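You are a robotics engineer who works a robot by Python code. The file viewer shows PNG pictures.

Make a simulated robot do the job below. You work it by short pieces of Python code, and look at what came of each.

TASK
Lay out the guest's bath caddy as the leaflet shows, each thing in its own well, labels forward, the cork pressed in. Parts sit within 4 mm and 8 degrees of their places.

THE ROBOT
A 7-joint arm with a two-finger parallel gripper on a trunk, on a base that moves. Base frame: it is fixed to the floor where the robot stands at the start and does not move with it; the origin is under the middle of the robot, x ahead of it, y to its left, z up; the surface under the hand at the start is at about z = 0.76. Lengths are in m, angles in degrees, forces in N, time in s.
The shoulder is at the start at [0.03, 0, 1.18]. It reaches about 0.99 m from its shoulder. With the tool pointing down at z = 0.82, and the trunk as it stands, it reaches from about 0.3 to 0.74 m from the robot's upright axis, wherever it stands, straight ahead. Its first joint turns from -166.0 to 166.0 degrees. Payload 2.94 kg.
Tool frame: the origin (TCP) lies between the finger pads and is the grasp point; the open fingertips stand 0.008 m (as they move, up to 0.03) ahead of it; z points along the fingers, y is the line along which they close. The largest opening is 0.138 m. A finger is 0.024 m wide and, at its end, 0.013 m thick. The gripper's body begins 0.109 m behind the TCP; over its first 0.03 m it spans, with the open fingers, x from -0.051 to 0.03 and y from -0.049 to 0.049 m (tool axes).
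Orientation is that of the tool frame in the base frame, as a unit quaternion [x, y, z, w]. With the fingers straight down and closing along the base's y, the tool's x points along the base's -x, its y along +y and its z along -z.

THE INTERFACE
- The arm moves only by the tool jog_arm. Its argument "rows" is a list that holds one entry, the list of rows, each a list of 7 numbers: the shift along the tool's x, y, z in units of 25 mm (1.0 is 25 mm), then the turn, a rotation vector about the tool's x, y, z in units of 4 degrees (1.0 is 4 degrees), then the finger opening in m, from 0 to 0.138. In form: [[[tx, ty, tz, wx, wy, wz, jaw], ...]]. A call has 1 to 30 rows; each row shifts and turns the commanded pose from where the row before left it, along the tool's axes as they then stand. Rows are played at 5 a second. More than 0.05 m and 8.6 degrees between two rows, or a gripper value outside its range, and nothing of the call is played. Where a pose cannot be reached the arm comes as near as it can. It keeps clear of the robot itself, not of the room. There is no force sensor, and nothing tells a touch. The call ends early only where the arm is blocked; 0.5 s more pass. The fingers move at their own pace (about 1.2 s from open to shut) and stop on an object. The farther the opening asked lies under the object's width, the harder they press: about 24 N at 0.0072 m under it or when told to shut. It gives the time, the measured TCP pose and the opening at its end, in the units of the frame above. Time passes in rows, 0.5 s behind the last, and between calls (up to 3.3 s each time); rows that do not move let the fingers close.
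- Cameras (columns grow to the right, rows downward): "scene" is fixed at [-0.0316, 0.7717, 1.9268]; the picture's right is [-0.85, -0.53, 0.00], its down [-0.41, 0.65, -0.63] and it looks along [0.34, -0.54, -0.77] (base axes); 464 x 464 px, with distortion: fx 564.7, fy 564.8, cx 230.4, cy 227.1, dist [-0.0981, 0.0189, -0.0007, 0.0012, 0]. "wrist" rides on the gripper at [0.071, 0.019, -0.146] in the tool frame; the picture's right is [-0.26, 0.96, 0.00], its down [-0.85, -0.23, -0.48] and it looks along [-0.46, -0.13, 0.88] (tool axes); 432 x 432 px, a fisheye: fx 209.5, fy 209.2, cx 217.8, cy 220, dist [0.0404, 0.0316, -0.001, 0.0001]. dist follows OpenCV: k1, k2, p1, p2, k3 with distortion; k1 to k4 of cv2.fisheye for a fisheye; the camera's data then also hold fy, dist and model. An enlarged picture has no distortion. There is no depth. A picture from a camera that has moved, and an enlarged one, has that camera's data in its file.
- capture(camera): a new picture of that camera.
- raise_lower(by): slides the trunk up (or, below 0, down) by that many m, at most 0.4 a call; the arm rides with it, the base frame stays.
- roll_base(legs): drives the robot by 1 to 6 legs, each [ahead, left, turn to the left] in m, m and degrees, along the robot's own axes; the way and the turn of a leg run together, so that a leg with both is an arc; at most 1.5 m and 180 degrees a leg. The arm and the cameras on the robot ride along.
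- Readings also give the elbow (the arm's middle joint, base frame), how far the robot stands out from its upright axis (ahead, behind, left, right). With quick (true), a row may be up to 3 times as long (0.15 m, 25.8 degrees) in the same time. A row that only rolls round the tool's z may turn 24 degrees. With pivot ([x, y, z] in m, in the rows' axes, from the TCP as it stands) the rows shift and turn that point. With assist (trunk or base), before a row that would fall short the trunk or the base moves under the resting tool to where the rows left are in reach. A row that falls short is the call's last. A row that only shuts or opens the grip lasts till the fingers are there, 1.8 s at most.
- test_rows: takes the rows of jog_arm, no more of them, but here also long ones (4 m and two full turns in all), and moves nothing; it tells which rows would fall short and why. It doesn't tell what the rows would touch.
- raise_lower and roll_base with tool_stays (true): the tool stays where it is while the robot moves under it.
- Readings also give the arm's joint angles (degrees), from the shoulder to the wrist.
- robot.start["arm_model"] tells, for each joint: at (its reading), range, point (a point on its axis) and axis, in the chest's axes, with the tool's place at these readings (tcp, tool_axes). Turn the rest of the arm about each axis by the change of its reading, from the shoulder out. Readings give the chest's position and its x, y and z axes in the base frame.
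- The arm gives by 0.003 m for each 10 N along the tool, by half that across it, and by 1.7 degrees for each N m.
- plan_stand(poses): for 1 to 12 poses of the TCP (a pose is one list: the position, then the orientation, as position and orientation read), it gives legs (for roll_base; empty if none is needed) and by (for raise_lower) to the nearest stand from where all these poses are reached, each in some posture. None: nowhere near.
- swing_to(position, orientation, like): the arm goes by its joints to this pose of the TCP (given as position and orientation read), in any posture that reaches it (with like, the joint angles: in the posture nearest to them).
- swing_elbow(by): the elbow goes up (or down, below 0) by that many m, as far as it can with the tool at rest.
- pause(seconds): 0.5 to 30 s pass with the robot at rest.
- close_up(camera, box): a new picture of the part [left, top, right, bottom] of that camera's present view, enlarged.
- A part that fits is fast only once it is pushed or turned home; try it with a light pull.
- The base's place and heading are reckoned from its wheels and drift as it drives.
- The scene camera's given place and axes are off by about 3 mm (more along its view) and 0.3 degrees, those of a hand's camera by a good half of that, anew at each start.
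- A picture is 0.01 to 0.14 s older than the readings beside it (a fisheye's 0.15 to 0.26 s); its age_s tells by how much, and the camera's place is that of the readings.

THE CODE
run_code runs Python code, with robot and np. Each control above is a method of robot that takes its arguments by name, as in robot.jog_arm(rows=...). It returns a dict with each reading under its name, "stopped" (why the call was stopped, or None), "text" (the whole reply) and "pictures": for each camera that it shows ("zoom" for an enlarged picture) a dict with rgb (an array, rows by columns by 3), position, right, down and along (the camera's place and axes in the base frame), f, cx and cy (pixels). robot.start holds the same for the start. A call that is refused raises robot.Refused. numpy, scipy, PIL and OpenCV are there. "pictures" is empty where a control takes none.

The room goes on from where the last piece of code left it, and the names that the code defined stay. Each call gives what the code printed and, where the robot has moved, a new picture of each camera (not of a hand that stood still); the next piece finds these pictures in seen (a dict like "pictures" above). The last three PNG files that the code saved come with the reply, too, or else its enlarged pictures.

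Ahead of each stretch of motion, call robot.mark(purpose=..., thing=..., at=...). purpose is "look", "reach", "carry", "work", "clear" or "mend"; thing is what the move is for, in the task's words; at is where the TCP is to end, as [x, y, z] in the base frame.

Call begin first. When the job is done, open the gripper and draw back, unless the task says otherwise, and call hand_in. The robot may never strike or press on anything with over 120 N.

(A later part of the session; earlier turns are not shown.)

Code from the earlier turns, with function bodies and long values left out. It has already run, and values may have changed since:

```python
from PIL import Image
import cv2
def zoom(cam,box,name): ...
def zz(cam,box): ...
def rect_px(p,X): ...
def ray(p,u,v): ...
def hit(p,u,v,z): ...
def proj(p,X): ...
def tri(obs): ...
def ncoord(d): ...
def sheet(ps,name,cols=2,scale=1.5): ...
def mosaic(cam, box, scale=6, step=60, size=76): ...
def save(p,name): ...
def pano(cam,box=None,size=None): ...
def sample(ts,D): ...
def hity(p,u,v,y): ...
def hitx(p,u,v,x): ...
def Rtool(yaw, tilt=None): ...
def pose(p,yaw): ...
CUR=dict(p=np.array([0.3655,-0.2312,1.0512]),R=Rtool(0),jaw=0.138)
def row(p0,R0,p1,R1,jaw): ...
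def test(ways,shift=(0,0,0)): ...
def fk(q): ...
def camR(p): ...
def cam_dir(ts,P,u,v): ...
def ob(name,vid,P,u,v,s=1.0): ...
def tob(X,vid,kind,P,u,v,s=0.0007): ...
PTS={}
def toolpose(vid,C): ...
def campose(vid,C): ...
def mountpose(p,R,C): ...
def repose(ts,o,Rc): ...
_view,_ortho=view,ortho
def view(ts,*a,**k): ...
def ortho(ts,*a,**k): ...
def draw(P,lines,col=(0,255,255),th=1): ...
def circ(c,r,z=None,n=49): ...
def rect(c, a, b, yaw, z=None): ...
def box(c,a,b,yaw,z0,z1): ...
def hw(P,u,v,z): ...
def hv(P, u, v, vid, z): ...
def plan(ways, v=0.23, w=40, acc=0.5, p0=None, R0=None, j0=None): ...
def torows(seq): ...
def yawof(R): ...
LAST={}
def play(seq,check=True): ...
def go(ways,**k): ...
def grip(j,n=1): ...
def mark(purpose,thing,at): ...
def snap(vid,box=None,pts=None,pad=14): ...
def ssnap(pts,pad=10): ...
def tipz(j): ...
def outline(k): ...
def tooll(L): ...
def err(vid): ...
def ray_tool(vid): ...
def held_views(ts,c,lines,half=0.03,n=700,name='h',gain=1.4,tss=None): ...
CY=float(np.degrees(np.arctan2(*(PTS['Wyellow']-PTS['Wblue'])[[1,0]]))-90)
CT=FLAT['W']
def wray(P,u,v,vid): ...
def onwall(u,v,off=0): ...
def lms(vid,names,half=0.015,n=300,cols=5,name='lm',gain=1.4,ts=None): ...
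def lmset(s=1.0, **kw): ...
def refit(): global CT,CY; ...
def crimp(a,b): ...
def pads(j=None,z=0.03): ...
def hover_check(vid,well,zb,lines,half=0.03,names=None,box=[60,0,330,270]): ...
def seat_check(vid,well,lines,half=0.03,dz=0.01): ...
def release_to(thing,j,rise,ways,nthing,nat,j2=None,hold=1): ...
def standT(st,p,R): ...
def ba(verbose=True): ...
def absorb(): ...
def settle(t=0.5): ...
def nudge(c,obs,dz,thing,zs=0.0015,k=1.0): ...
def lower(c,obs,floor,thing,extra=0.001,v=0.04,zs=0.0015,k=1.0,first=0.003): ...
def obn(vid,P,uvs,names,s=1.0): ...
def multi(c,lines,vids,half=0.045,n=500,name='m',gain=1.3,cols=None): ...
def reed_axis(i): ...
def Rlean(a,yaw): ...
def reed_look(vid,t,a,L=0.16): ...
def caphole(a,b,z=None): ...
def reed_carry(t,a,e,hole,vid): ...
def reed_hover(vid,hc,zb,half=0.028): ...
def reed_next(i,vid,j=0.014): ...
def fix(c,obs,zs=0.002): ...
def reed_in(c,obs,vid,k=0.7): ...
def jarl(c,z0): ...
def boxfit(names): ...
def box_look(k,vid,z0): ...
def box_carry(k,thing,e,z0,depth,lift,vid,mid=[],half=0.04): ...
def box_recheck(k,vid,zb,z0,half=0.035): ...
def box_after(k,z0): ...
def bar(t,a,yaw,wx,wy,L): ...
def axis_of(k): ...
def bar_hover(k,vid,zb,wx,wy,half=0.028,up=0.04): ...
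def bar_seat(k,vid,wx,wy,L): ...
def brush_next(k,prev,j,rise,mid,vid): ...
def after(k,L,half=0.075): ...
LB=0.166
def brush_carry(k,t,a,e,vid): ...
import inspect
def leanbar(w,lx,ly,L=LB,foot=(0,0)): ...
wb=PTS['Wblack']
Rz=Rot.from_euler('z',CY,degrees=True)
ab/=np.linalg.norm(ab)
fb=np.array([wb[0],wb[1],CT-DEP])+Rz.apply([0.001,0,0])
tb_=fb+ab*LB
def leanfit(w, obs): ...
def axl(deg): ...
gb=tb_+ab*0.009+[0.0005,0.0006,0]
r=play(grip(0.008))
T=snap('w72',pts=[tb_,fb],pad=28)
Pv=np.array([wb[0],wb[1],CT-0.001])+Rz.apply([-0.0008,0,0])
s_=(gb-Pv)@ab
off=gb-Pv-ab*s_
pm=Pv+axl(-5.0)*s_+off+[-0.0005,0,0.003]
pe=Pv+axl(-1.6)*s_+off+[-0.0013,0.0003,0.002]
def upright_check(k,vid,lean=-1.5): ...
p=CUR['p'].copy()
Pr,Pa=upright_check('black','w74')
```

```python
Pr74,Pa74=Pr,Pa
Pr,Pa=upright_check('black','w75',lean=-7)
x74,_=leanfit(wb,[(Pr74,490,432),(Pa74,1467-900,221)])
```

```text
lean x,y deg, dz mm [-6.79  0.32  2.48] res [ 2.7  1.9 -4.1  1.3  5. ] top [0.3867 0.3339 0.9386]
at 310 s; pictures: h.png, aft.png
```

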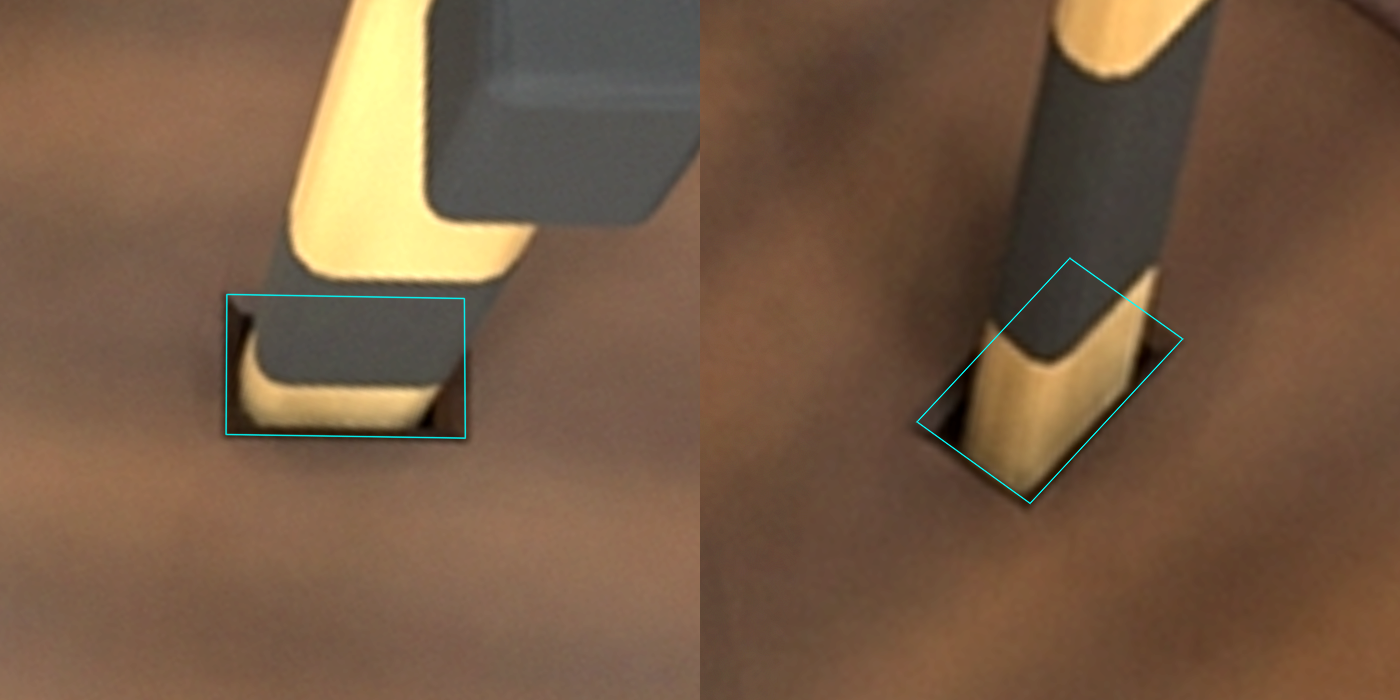

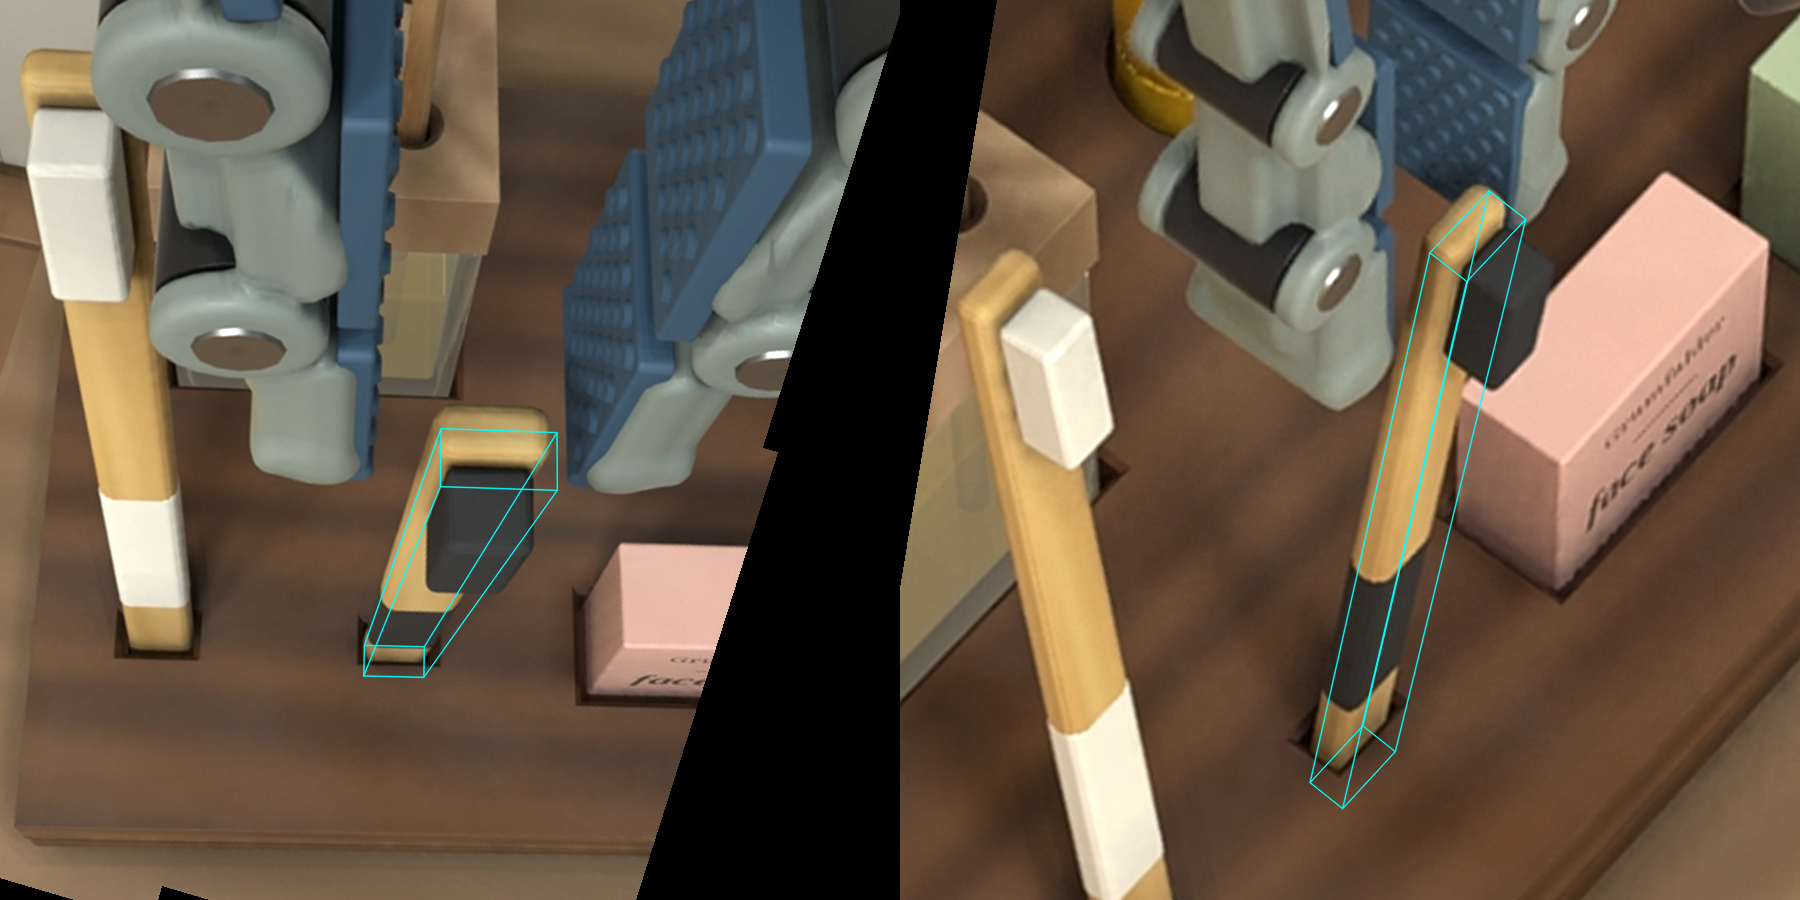

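```python
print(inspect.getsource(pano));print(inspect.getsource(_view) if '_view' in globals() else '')
z=robot.close_up(camera='scene',box=[66,232,122,288])['pictures']['zoom']['rgb']
im1=cv2.resize(z,(900,900),interpolation=cv2.INTER_CUBIC)
z=robot.close_up(camera='wrist',box=[165,270,245,350])['pictures']['zoom']['rgb']
im2=cv2.resize(z[::-1,::-1],(900,900),interpolation=cv2.INTER_CUBIC)
Image.fromarray(np.hstack([im1,im2])).save('leaf8.png')
```

```text
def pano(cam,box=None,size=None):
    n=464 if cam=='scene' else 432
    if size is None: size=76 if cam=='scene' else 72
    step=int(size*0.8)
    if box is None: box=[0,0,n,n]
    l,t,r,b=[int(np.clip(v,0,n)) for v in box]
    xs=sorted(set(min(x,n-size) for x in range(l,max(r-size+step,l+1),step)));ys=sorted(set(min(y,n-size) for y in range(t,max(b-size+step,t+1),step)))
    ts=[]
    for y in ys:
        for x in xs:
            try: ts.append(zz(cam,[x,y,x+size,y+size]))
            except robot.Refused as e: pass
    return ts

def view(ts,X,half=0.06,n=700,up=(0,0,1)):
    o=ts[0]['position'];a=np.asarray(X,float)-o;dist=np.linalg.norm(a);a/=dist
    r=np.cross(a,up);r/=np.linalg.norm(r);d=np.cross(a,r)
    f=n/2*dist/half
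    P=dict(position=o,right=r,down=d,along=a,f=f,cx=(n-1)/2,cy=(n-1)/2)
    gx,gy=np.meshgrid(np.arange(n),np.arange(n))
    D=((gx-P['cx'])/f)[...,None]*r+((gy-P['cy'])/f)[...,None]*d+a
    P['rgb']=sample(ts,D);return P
at 310 s; pictures: leaf8.png
```

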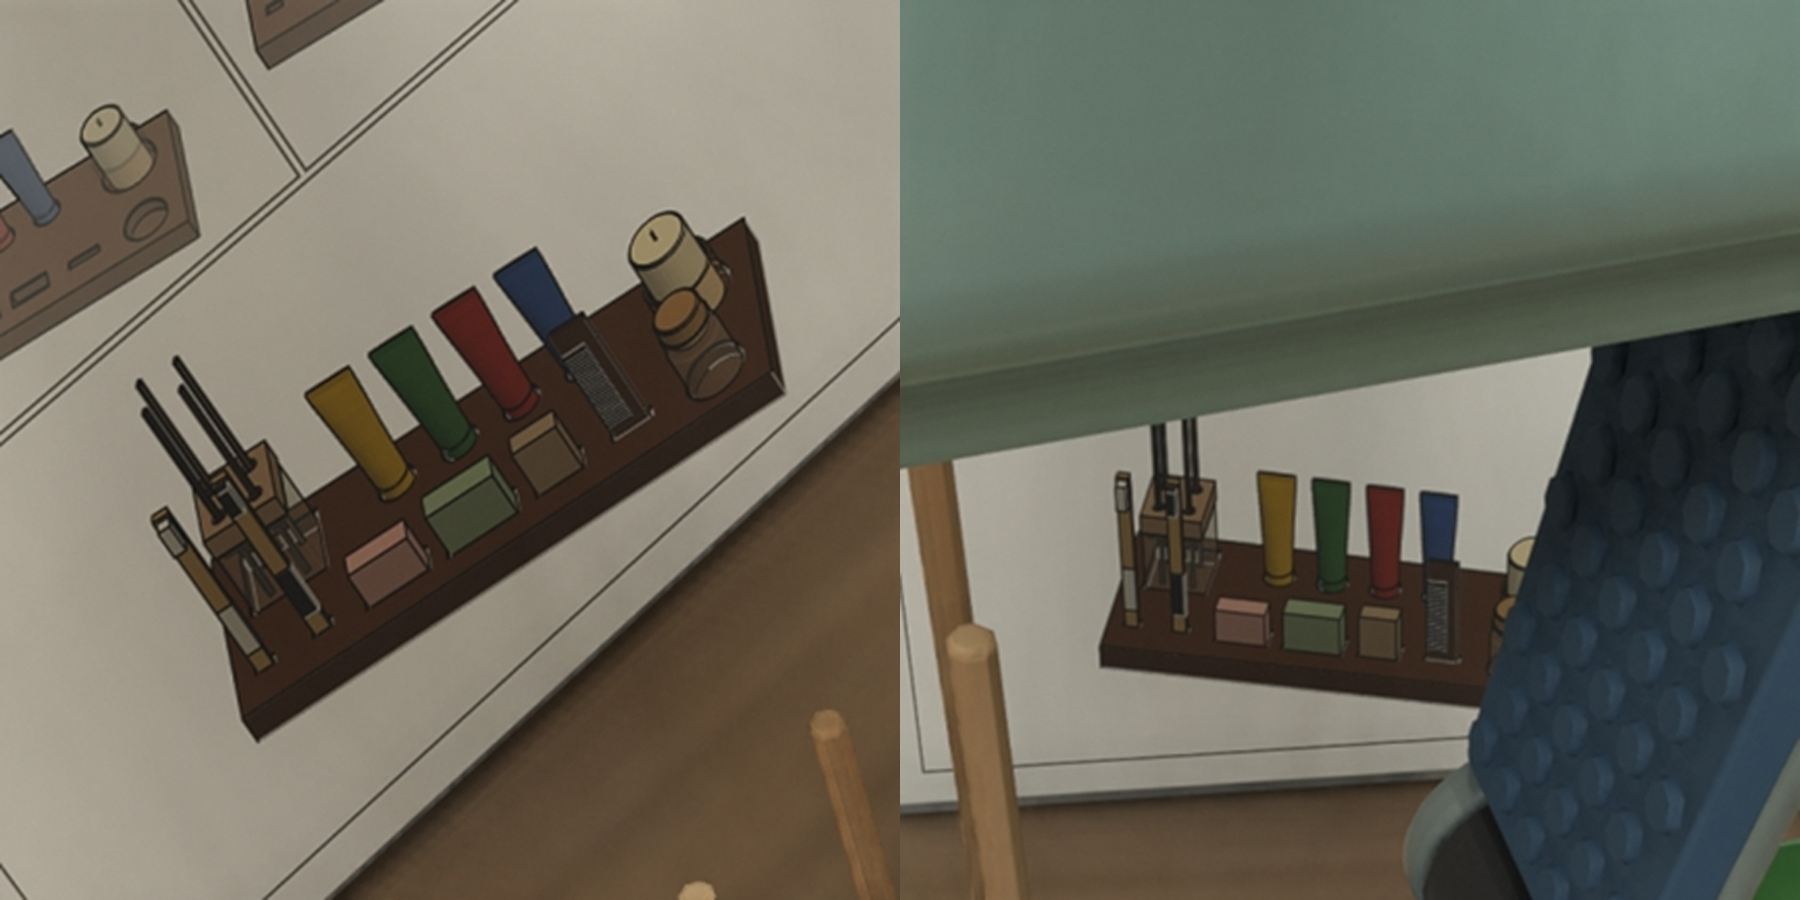

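```python
p=CUR['p'].copy();end=np.array([0.36,0.09,1.06])
mark('clear','black toothbrush',end)
go([(p+[0,0,0.075],None,0.022,0.025,0.12),(end,0,0.09)]);settle(1.0)
cpts=[[0.36,0.43,0.77],[0.56,0.43,0.98],[0.58,-0.04,0.9],[0.39,-0.04,0.76]]
TS=ssnap(cpts,12)
F=view(TS,[0.465,0.2,0.83],0.25,1600);F['rgb']=np.clip(F['rgb']*1.4,0,255).astype('u1');save(F,'final_s')
TW=snap('w76',pts=cpts,pad=12)
G_=view(TW,[0.47,0.17,0.82],0.3,1600,up=(1,0,0));G_['rgb']=np.clip(G_['rgb']*1.3,0,255).astype('u1');save(G_,'final_w')
```

```text
11 rows; cmd [0.36 0.09 1.06] -0.0 read-cmd mm [ 0.7 -3.9  1.5] [ 0.23 -0.    0.23] open 0.0901 q [12.1, 8.5, 28.1, 122.5, -4.8, 49.9, 18.7] chest [-0.0305, -0.0063, 1.1806] t 312.7
at 314 s; pictures: scene, wrist, final_s.png, final_w.png
```

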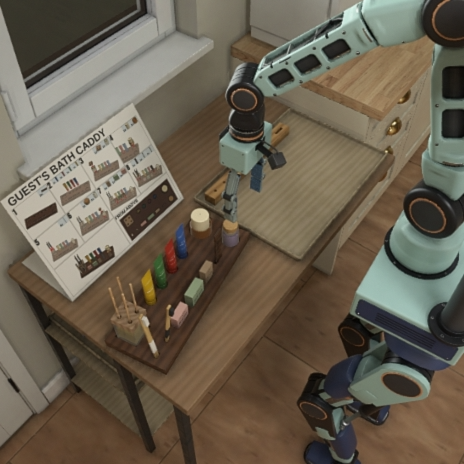

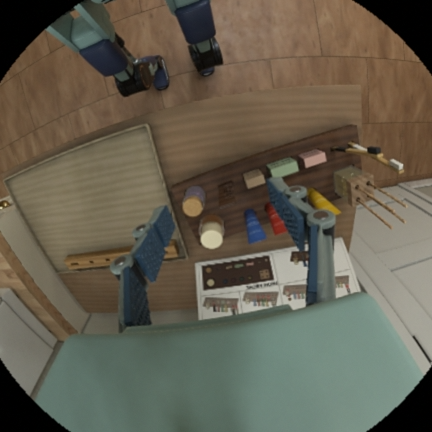

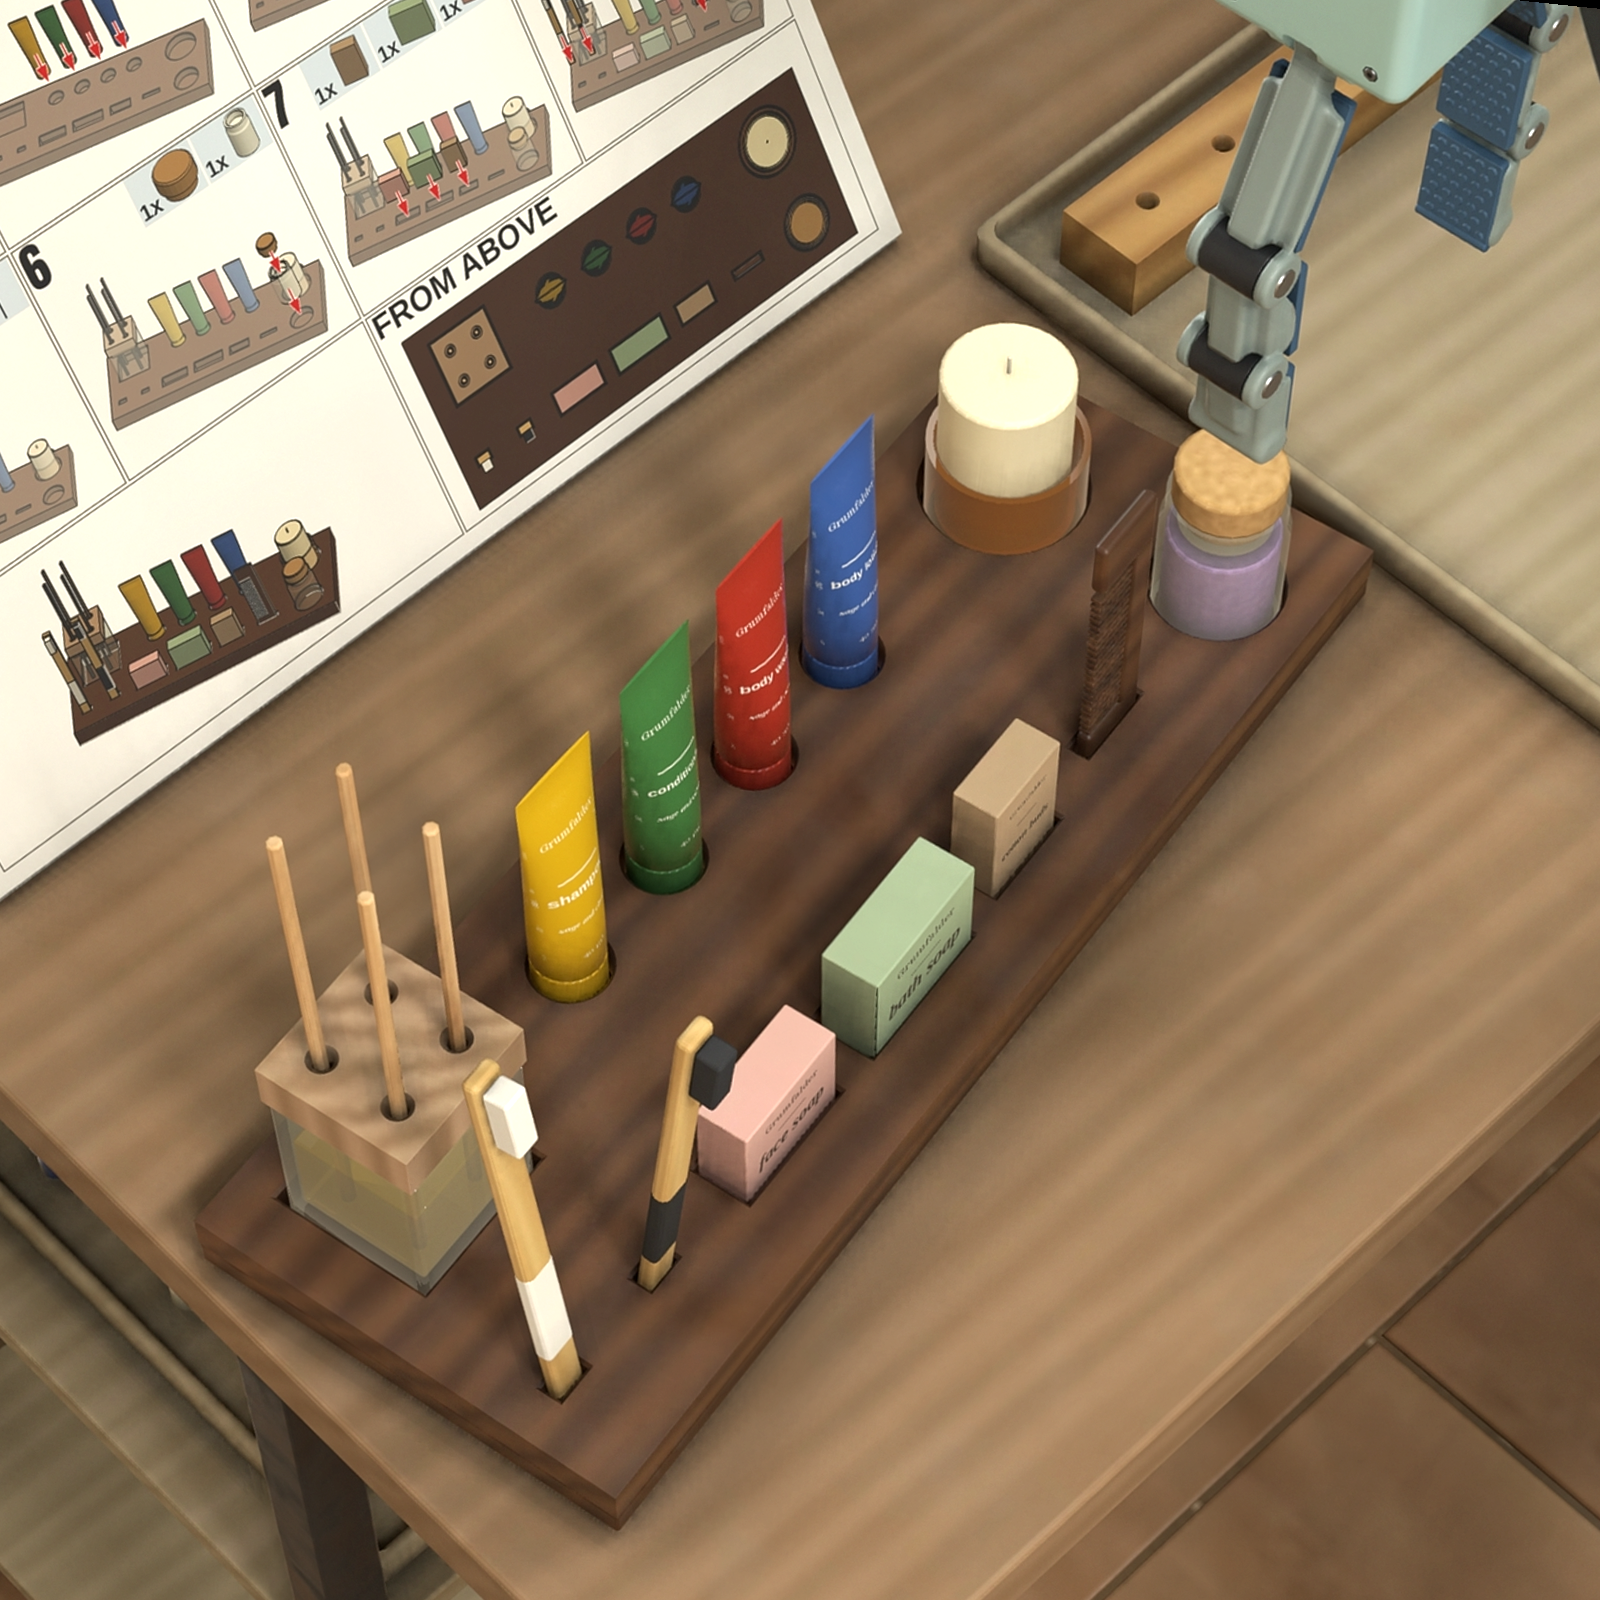

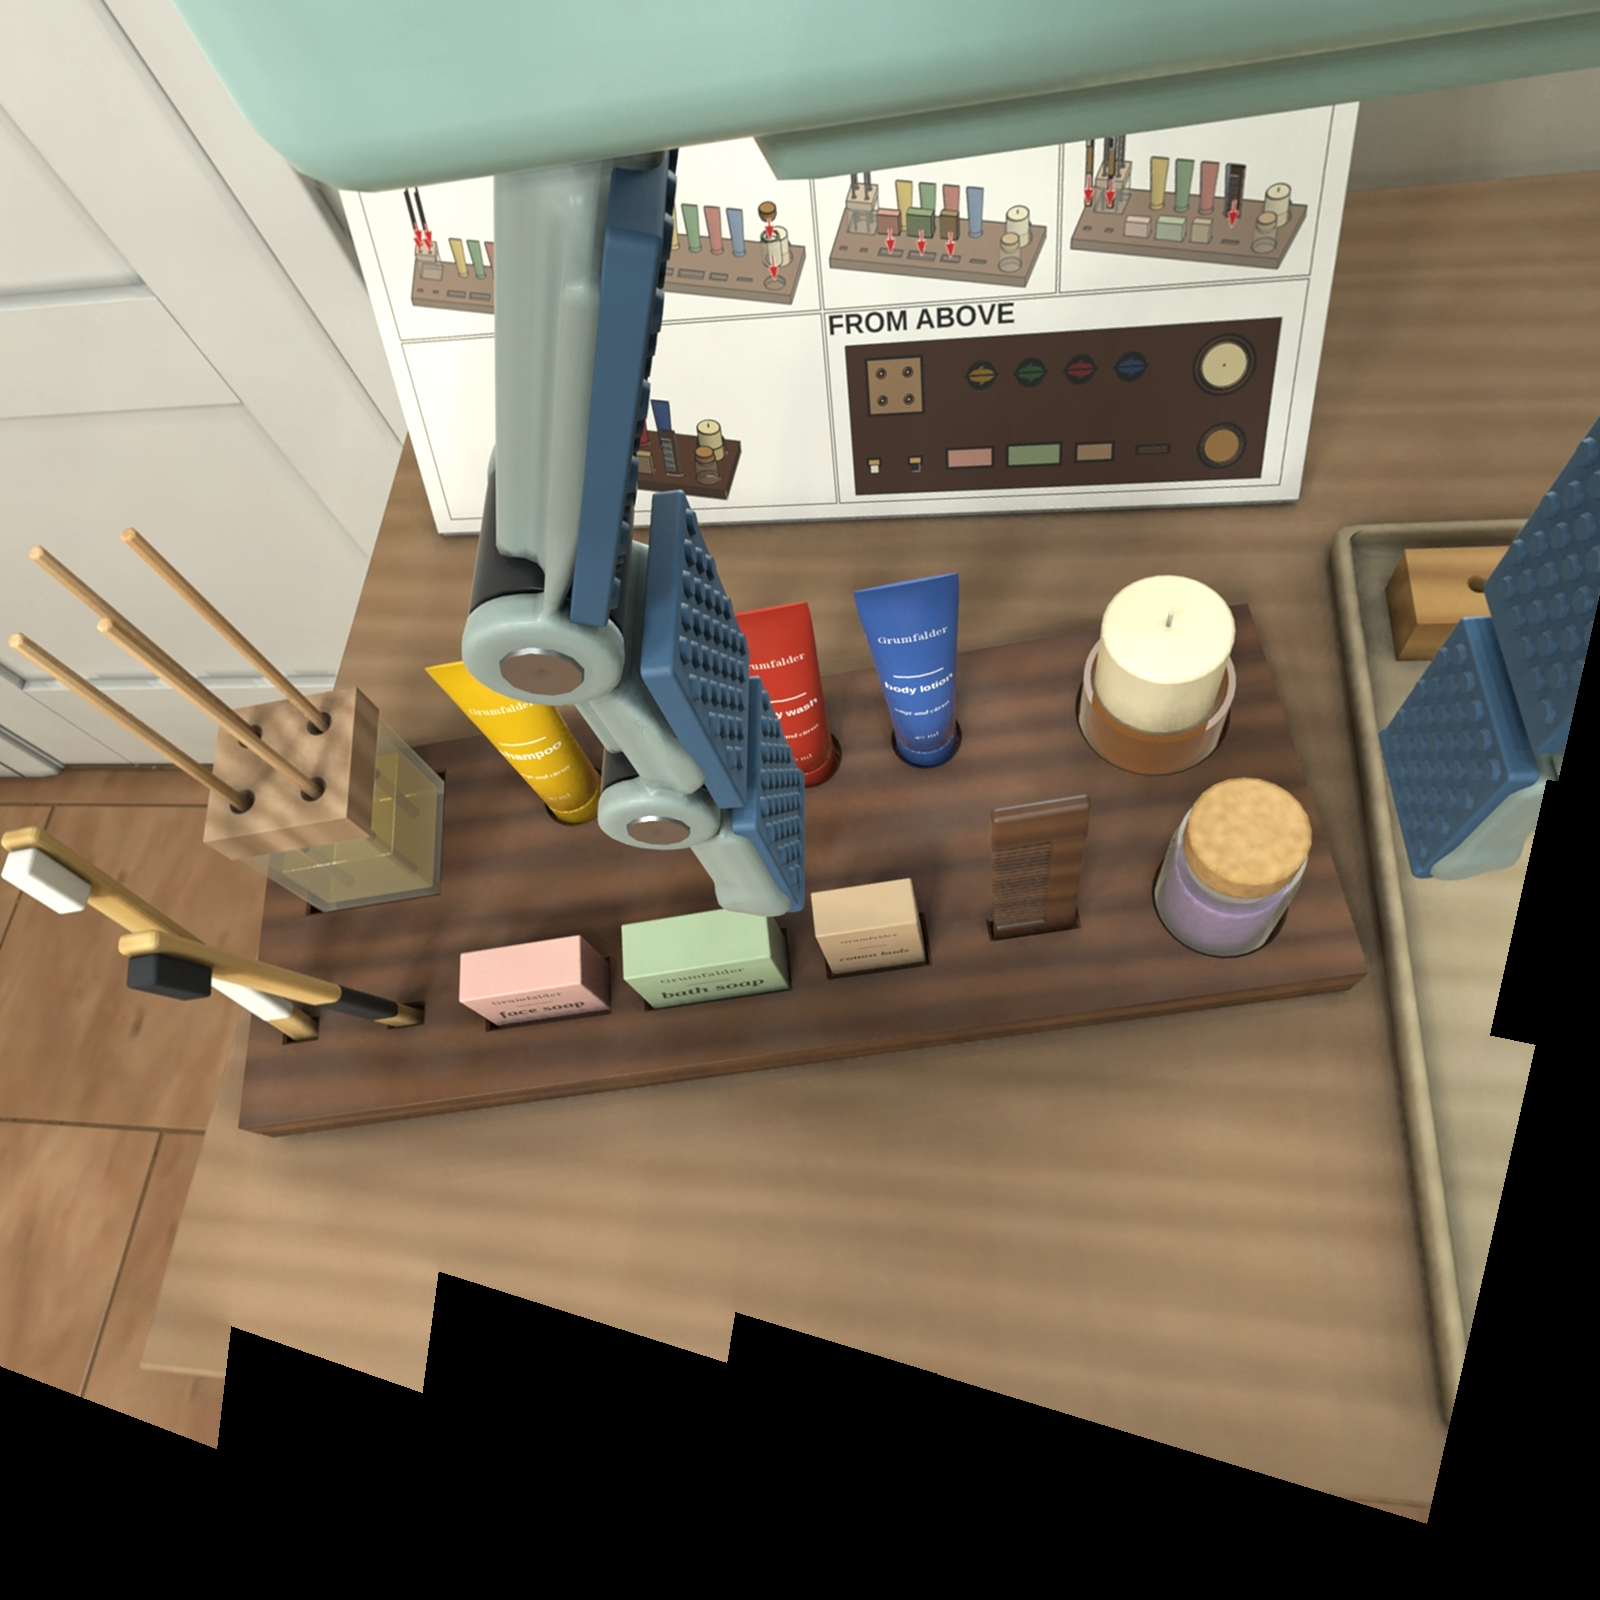

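```python
def tri2(obs):
    Am=np.zeros((3,3));b=np.zeros(3)
    for P,u,v in obs:
        d=ray(P,u,v);M=np.eye(3)-np.outer(d,d);Am+=M;b+=M@P['position']
    return np.linalg.solve(Am,b)
def atz(P,u,v,z):
    d=ray(P,u,v);return P['position']+d*(z-P['position'][2])/d[2]
b1_=tri2([(F,811,484),(G_,855,591)]);b2_=tri2([(F,873,416),(G_,959,574)]);zt_=(b1_[2]+b2_[2])/2;print('tube top',np.round(b1_,4),np.round(b2_,4))
print([k for k in PTS if k.startswith('W')])
for k,(u1,v1,u2,v2) in dict(yellow=(517,795,588,731),green=(620,691,688,620),red=(716,585,782,519),blue=(811,484,873,416)).items():
    A_,B_=atz(F,u1,v1,zt_),atz(F,u2,v2,zt_);d=A_-B_
    key=[q for q in PTS if q.startswith('W') and np.linalg.norm(PTS[q][:2]-(A_+B_)[:2]/2)<0.015]
    print(k,'yaw vs caddy',round(np.degrees(np.arctan2(-d[0],d[1]))-CY,1),key,[np.round(((A_+B_)/2-PTS[q])[:2]*1e3,1) for q in key])
ctop=tri2([(F,1124,520),(G_,1040,806)]);print('comb top',np.round(ctop,4),np.round((ctop-PTS['Wcomb'])*1e3,1),'lean',np.degrees(np.linalg.norm((ctop-PTS['Wcomb'])[:2])/(ctop[2]-CT+0.007)))
leanfit(PTS['Wwhite'],[(F,481,1075),(G_,21,836)]);leanfit(wb,[(F,695,1032),(G_,139,940)])
tt=ssnap([[0.55,-0.45,0.8],[0.25,-0.45,0.76],[0.25,0,0.76],[0.6,0,0.76]],10)
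Ft=view(tt,[0.45,-0.24,0.77],0.25,800);save(Ft,'tray')
cw=PTS['Wcomb'];Pc=view(TS,[cw[0],cw[1],0.835],0.055,800);Pc['rgb']=np.clip(Pc['rgb']*1.8,0,255).astype('u1');draw(Pc,box(cw,0.006,0.031,CY,CT,ctop[2]));save(Pc,'comb')
```

```text
tube top [0.5119 0.14   0.8913] [0.5158 0.1056 0.8899]
['Wblack', 'Wblue', 'WcBL', 'WcBR', 'WcFL', 'WcFR', 'Wcomb', 'Wcotton', 'Wcup', 'Wdiff', 'Wgreen', 'Wgsoap', 'Wjar', 'Wpink', 'Wred', 'Wwhite', 'Wyellow']
yellow yaw vs caddy -5.9 ['Wyellow'] [array([ 3.1, -2.1])]
green yaw vs caddy -1.6 ['Wgreen'] [array([ 2.1, -1.6])]
red yaw vs caddy -2.8 ['Wred'] [array([ 1.7, -0.5])]
blue yaw vs caddy -0.3 ['Wblue'] [array([ 1.2, -0.3])]
comb top [0.4296 0.0871 0.8912] [ -0.7   1.  106. ] lean 0.6436333755146708
lean x,y deg, dz mm [ 7.   -0.18  1.04] res [ 2.3  3.7  0.7 -4.1  2.1] top [0.4207 0.3811 0.9371]
lean x,y deg, dz mm [-7.04  0.17  1.51] res [ 1.6  3.6  1.1 -3.3  3. ] top [0.3862 0.3334 0.9375]
at 314 s; pictures: tray.png, comb.png
```

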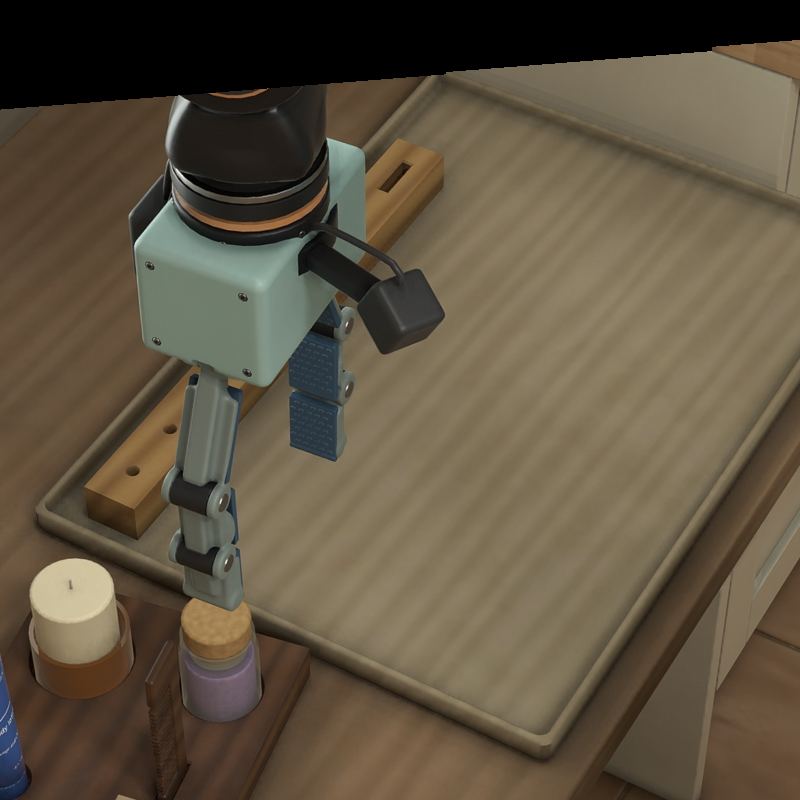

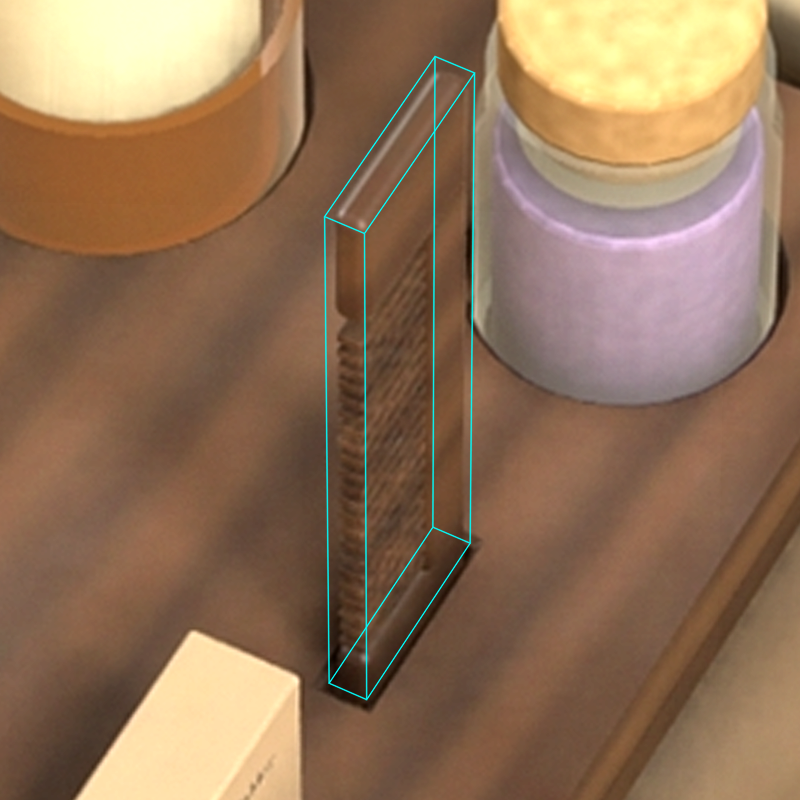

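```python
ims=[]
for k in ('yellow','green','red','blue'):
    w=PTS['W'+k];c=np.array([w[0],w[1],0.889]);P=view(TS,c,0.022,500);P['rgb']=np.clip(P['rgb']*1.3,0,255).astype('u1');ims.append(P)
for k in ('yellow','green','red','blue'):
    w=PTS['W'+k];c=np.array([w[0],w[1],0.889]);P=view(TW,c,0.026,500,up=(1,0,0));P['rgb']=np.clip(P['rgb']*1.3,0,255).astype('u1');ims.append(P)
TUB=[dict(P,rgb=P['rgb'].copy()) for P in ims]
for P,k in zip(ims,('yellow','green','red','blue')*2):
    w=PTS['W'+k];c=np.array([w[0],w[1],0.8906]);draw(P,[[c+Rz.apply([0,0.0173,0]),c-Rz.apply([0,0.0173,0])]])
sheet(ims,'tubes',4,1)
```

```text
at 314 s; pictures: tubes.png
```

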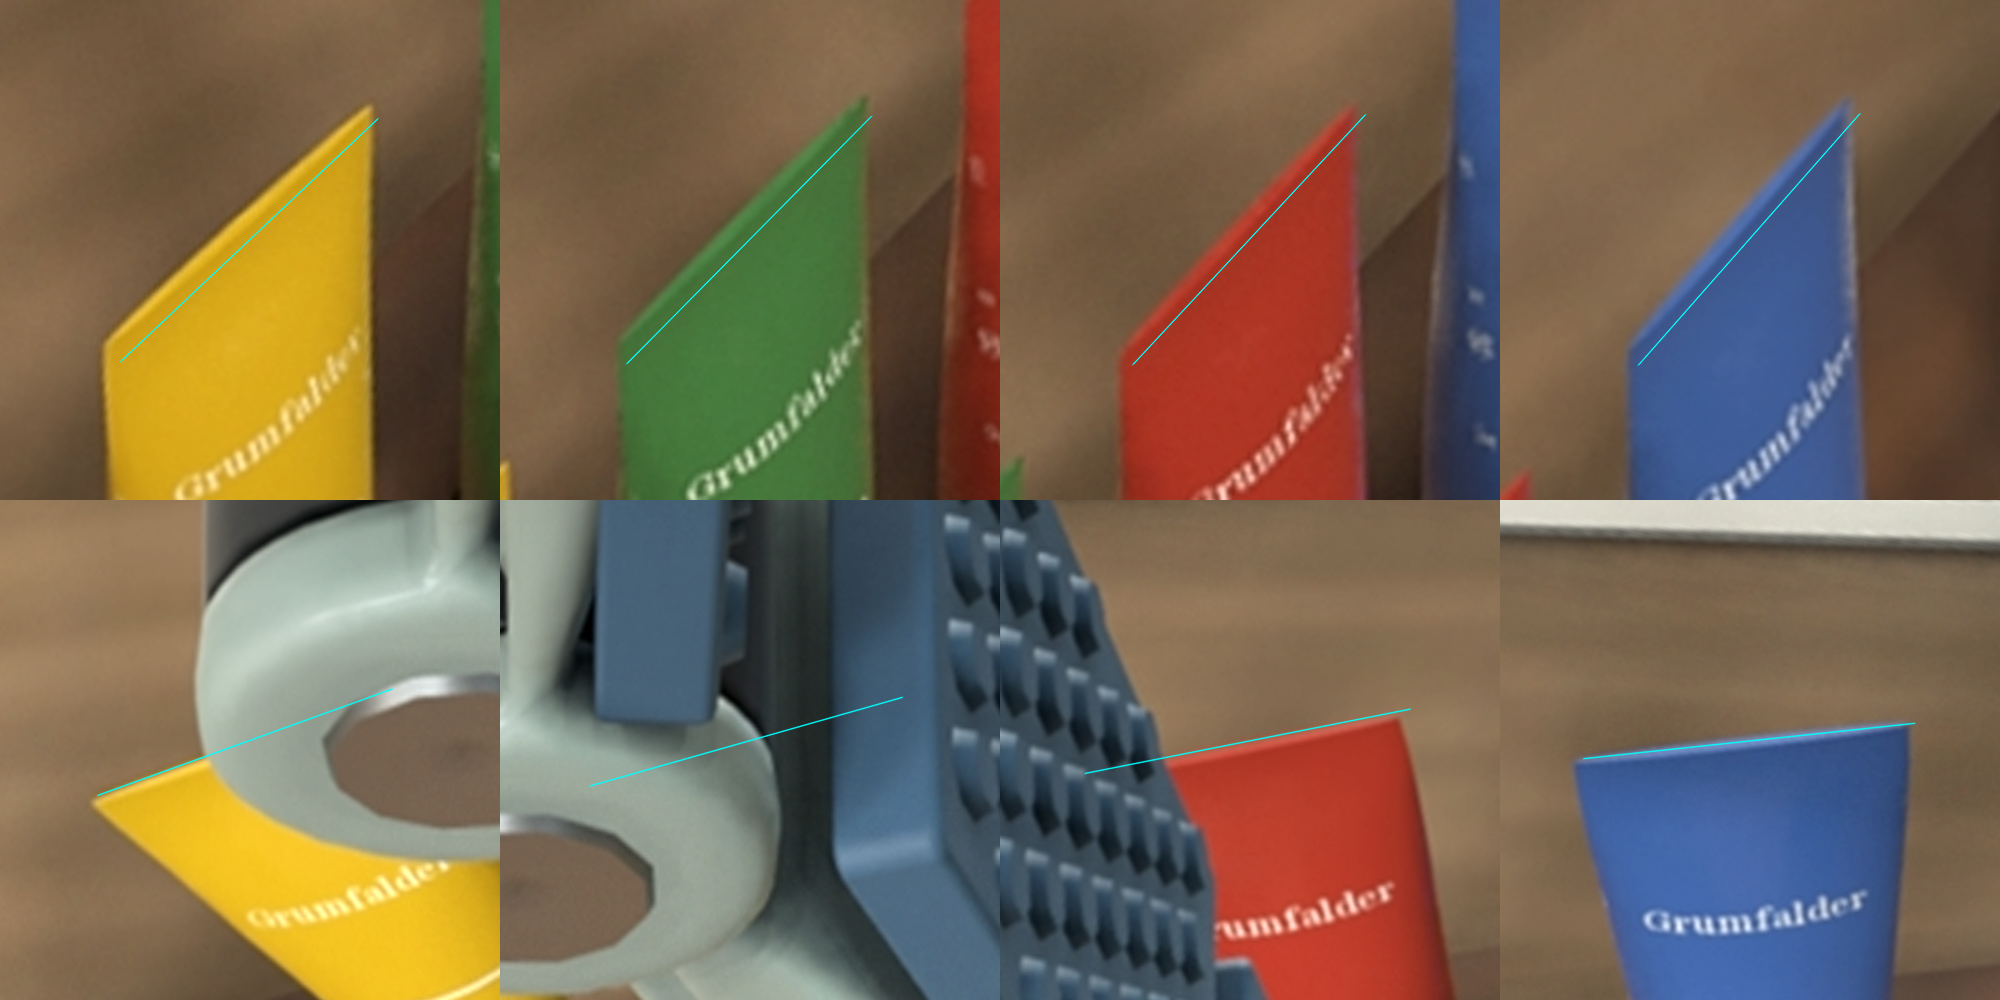

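Request:
hand_in()

```text
Handed in.
```

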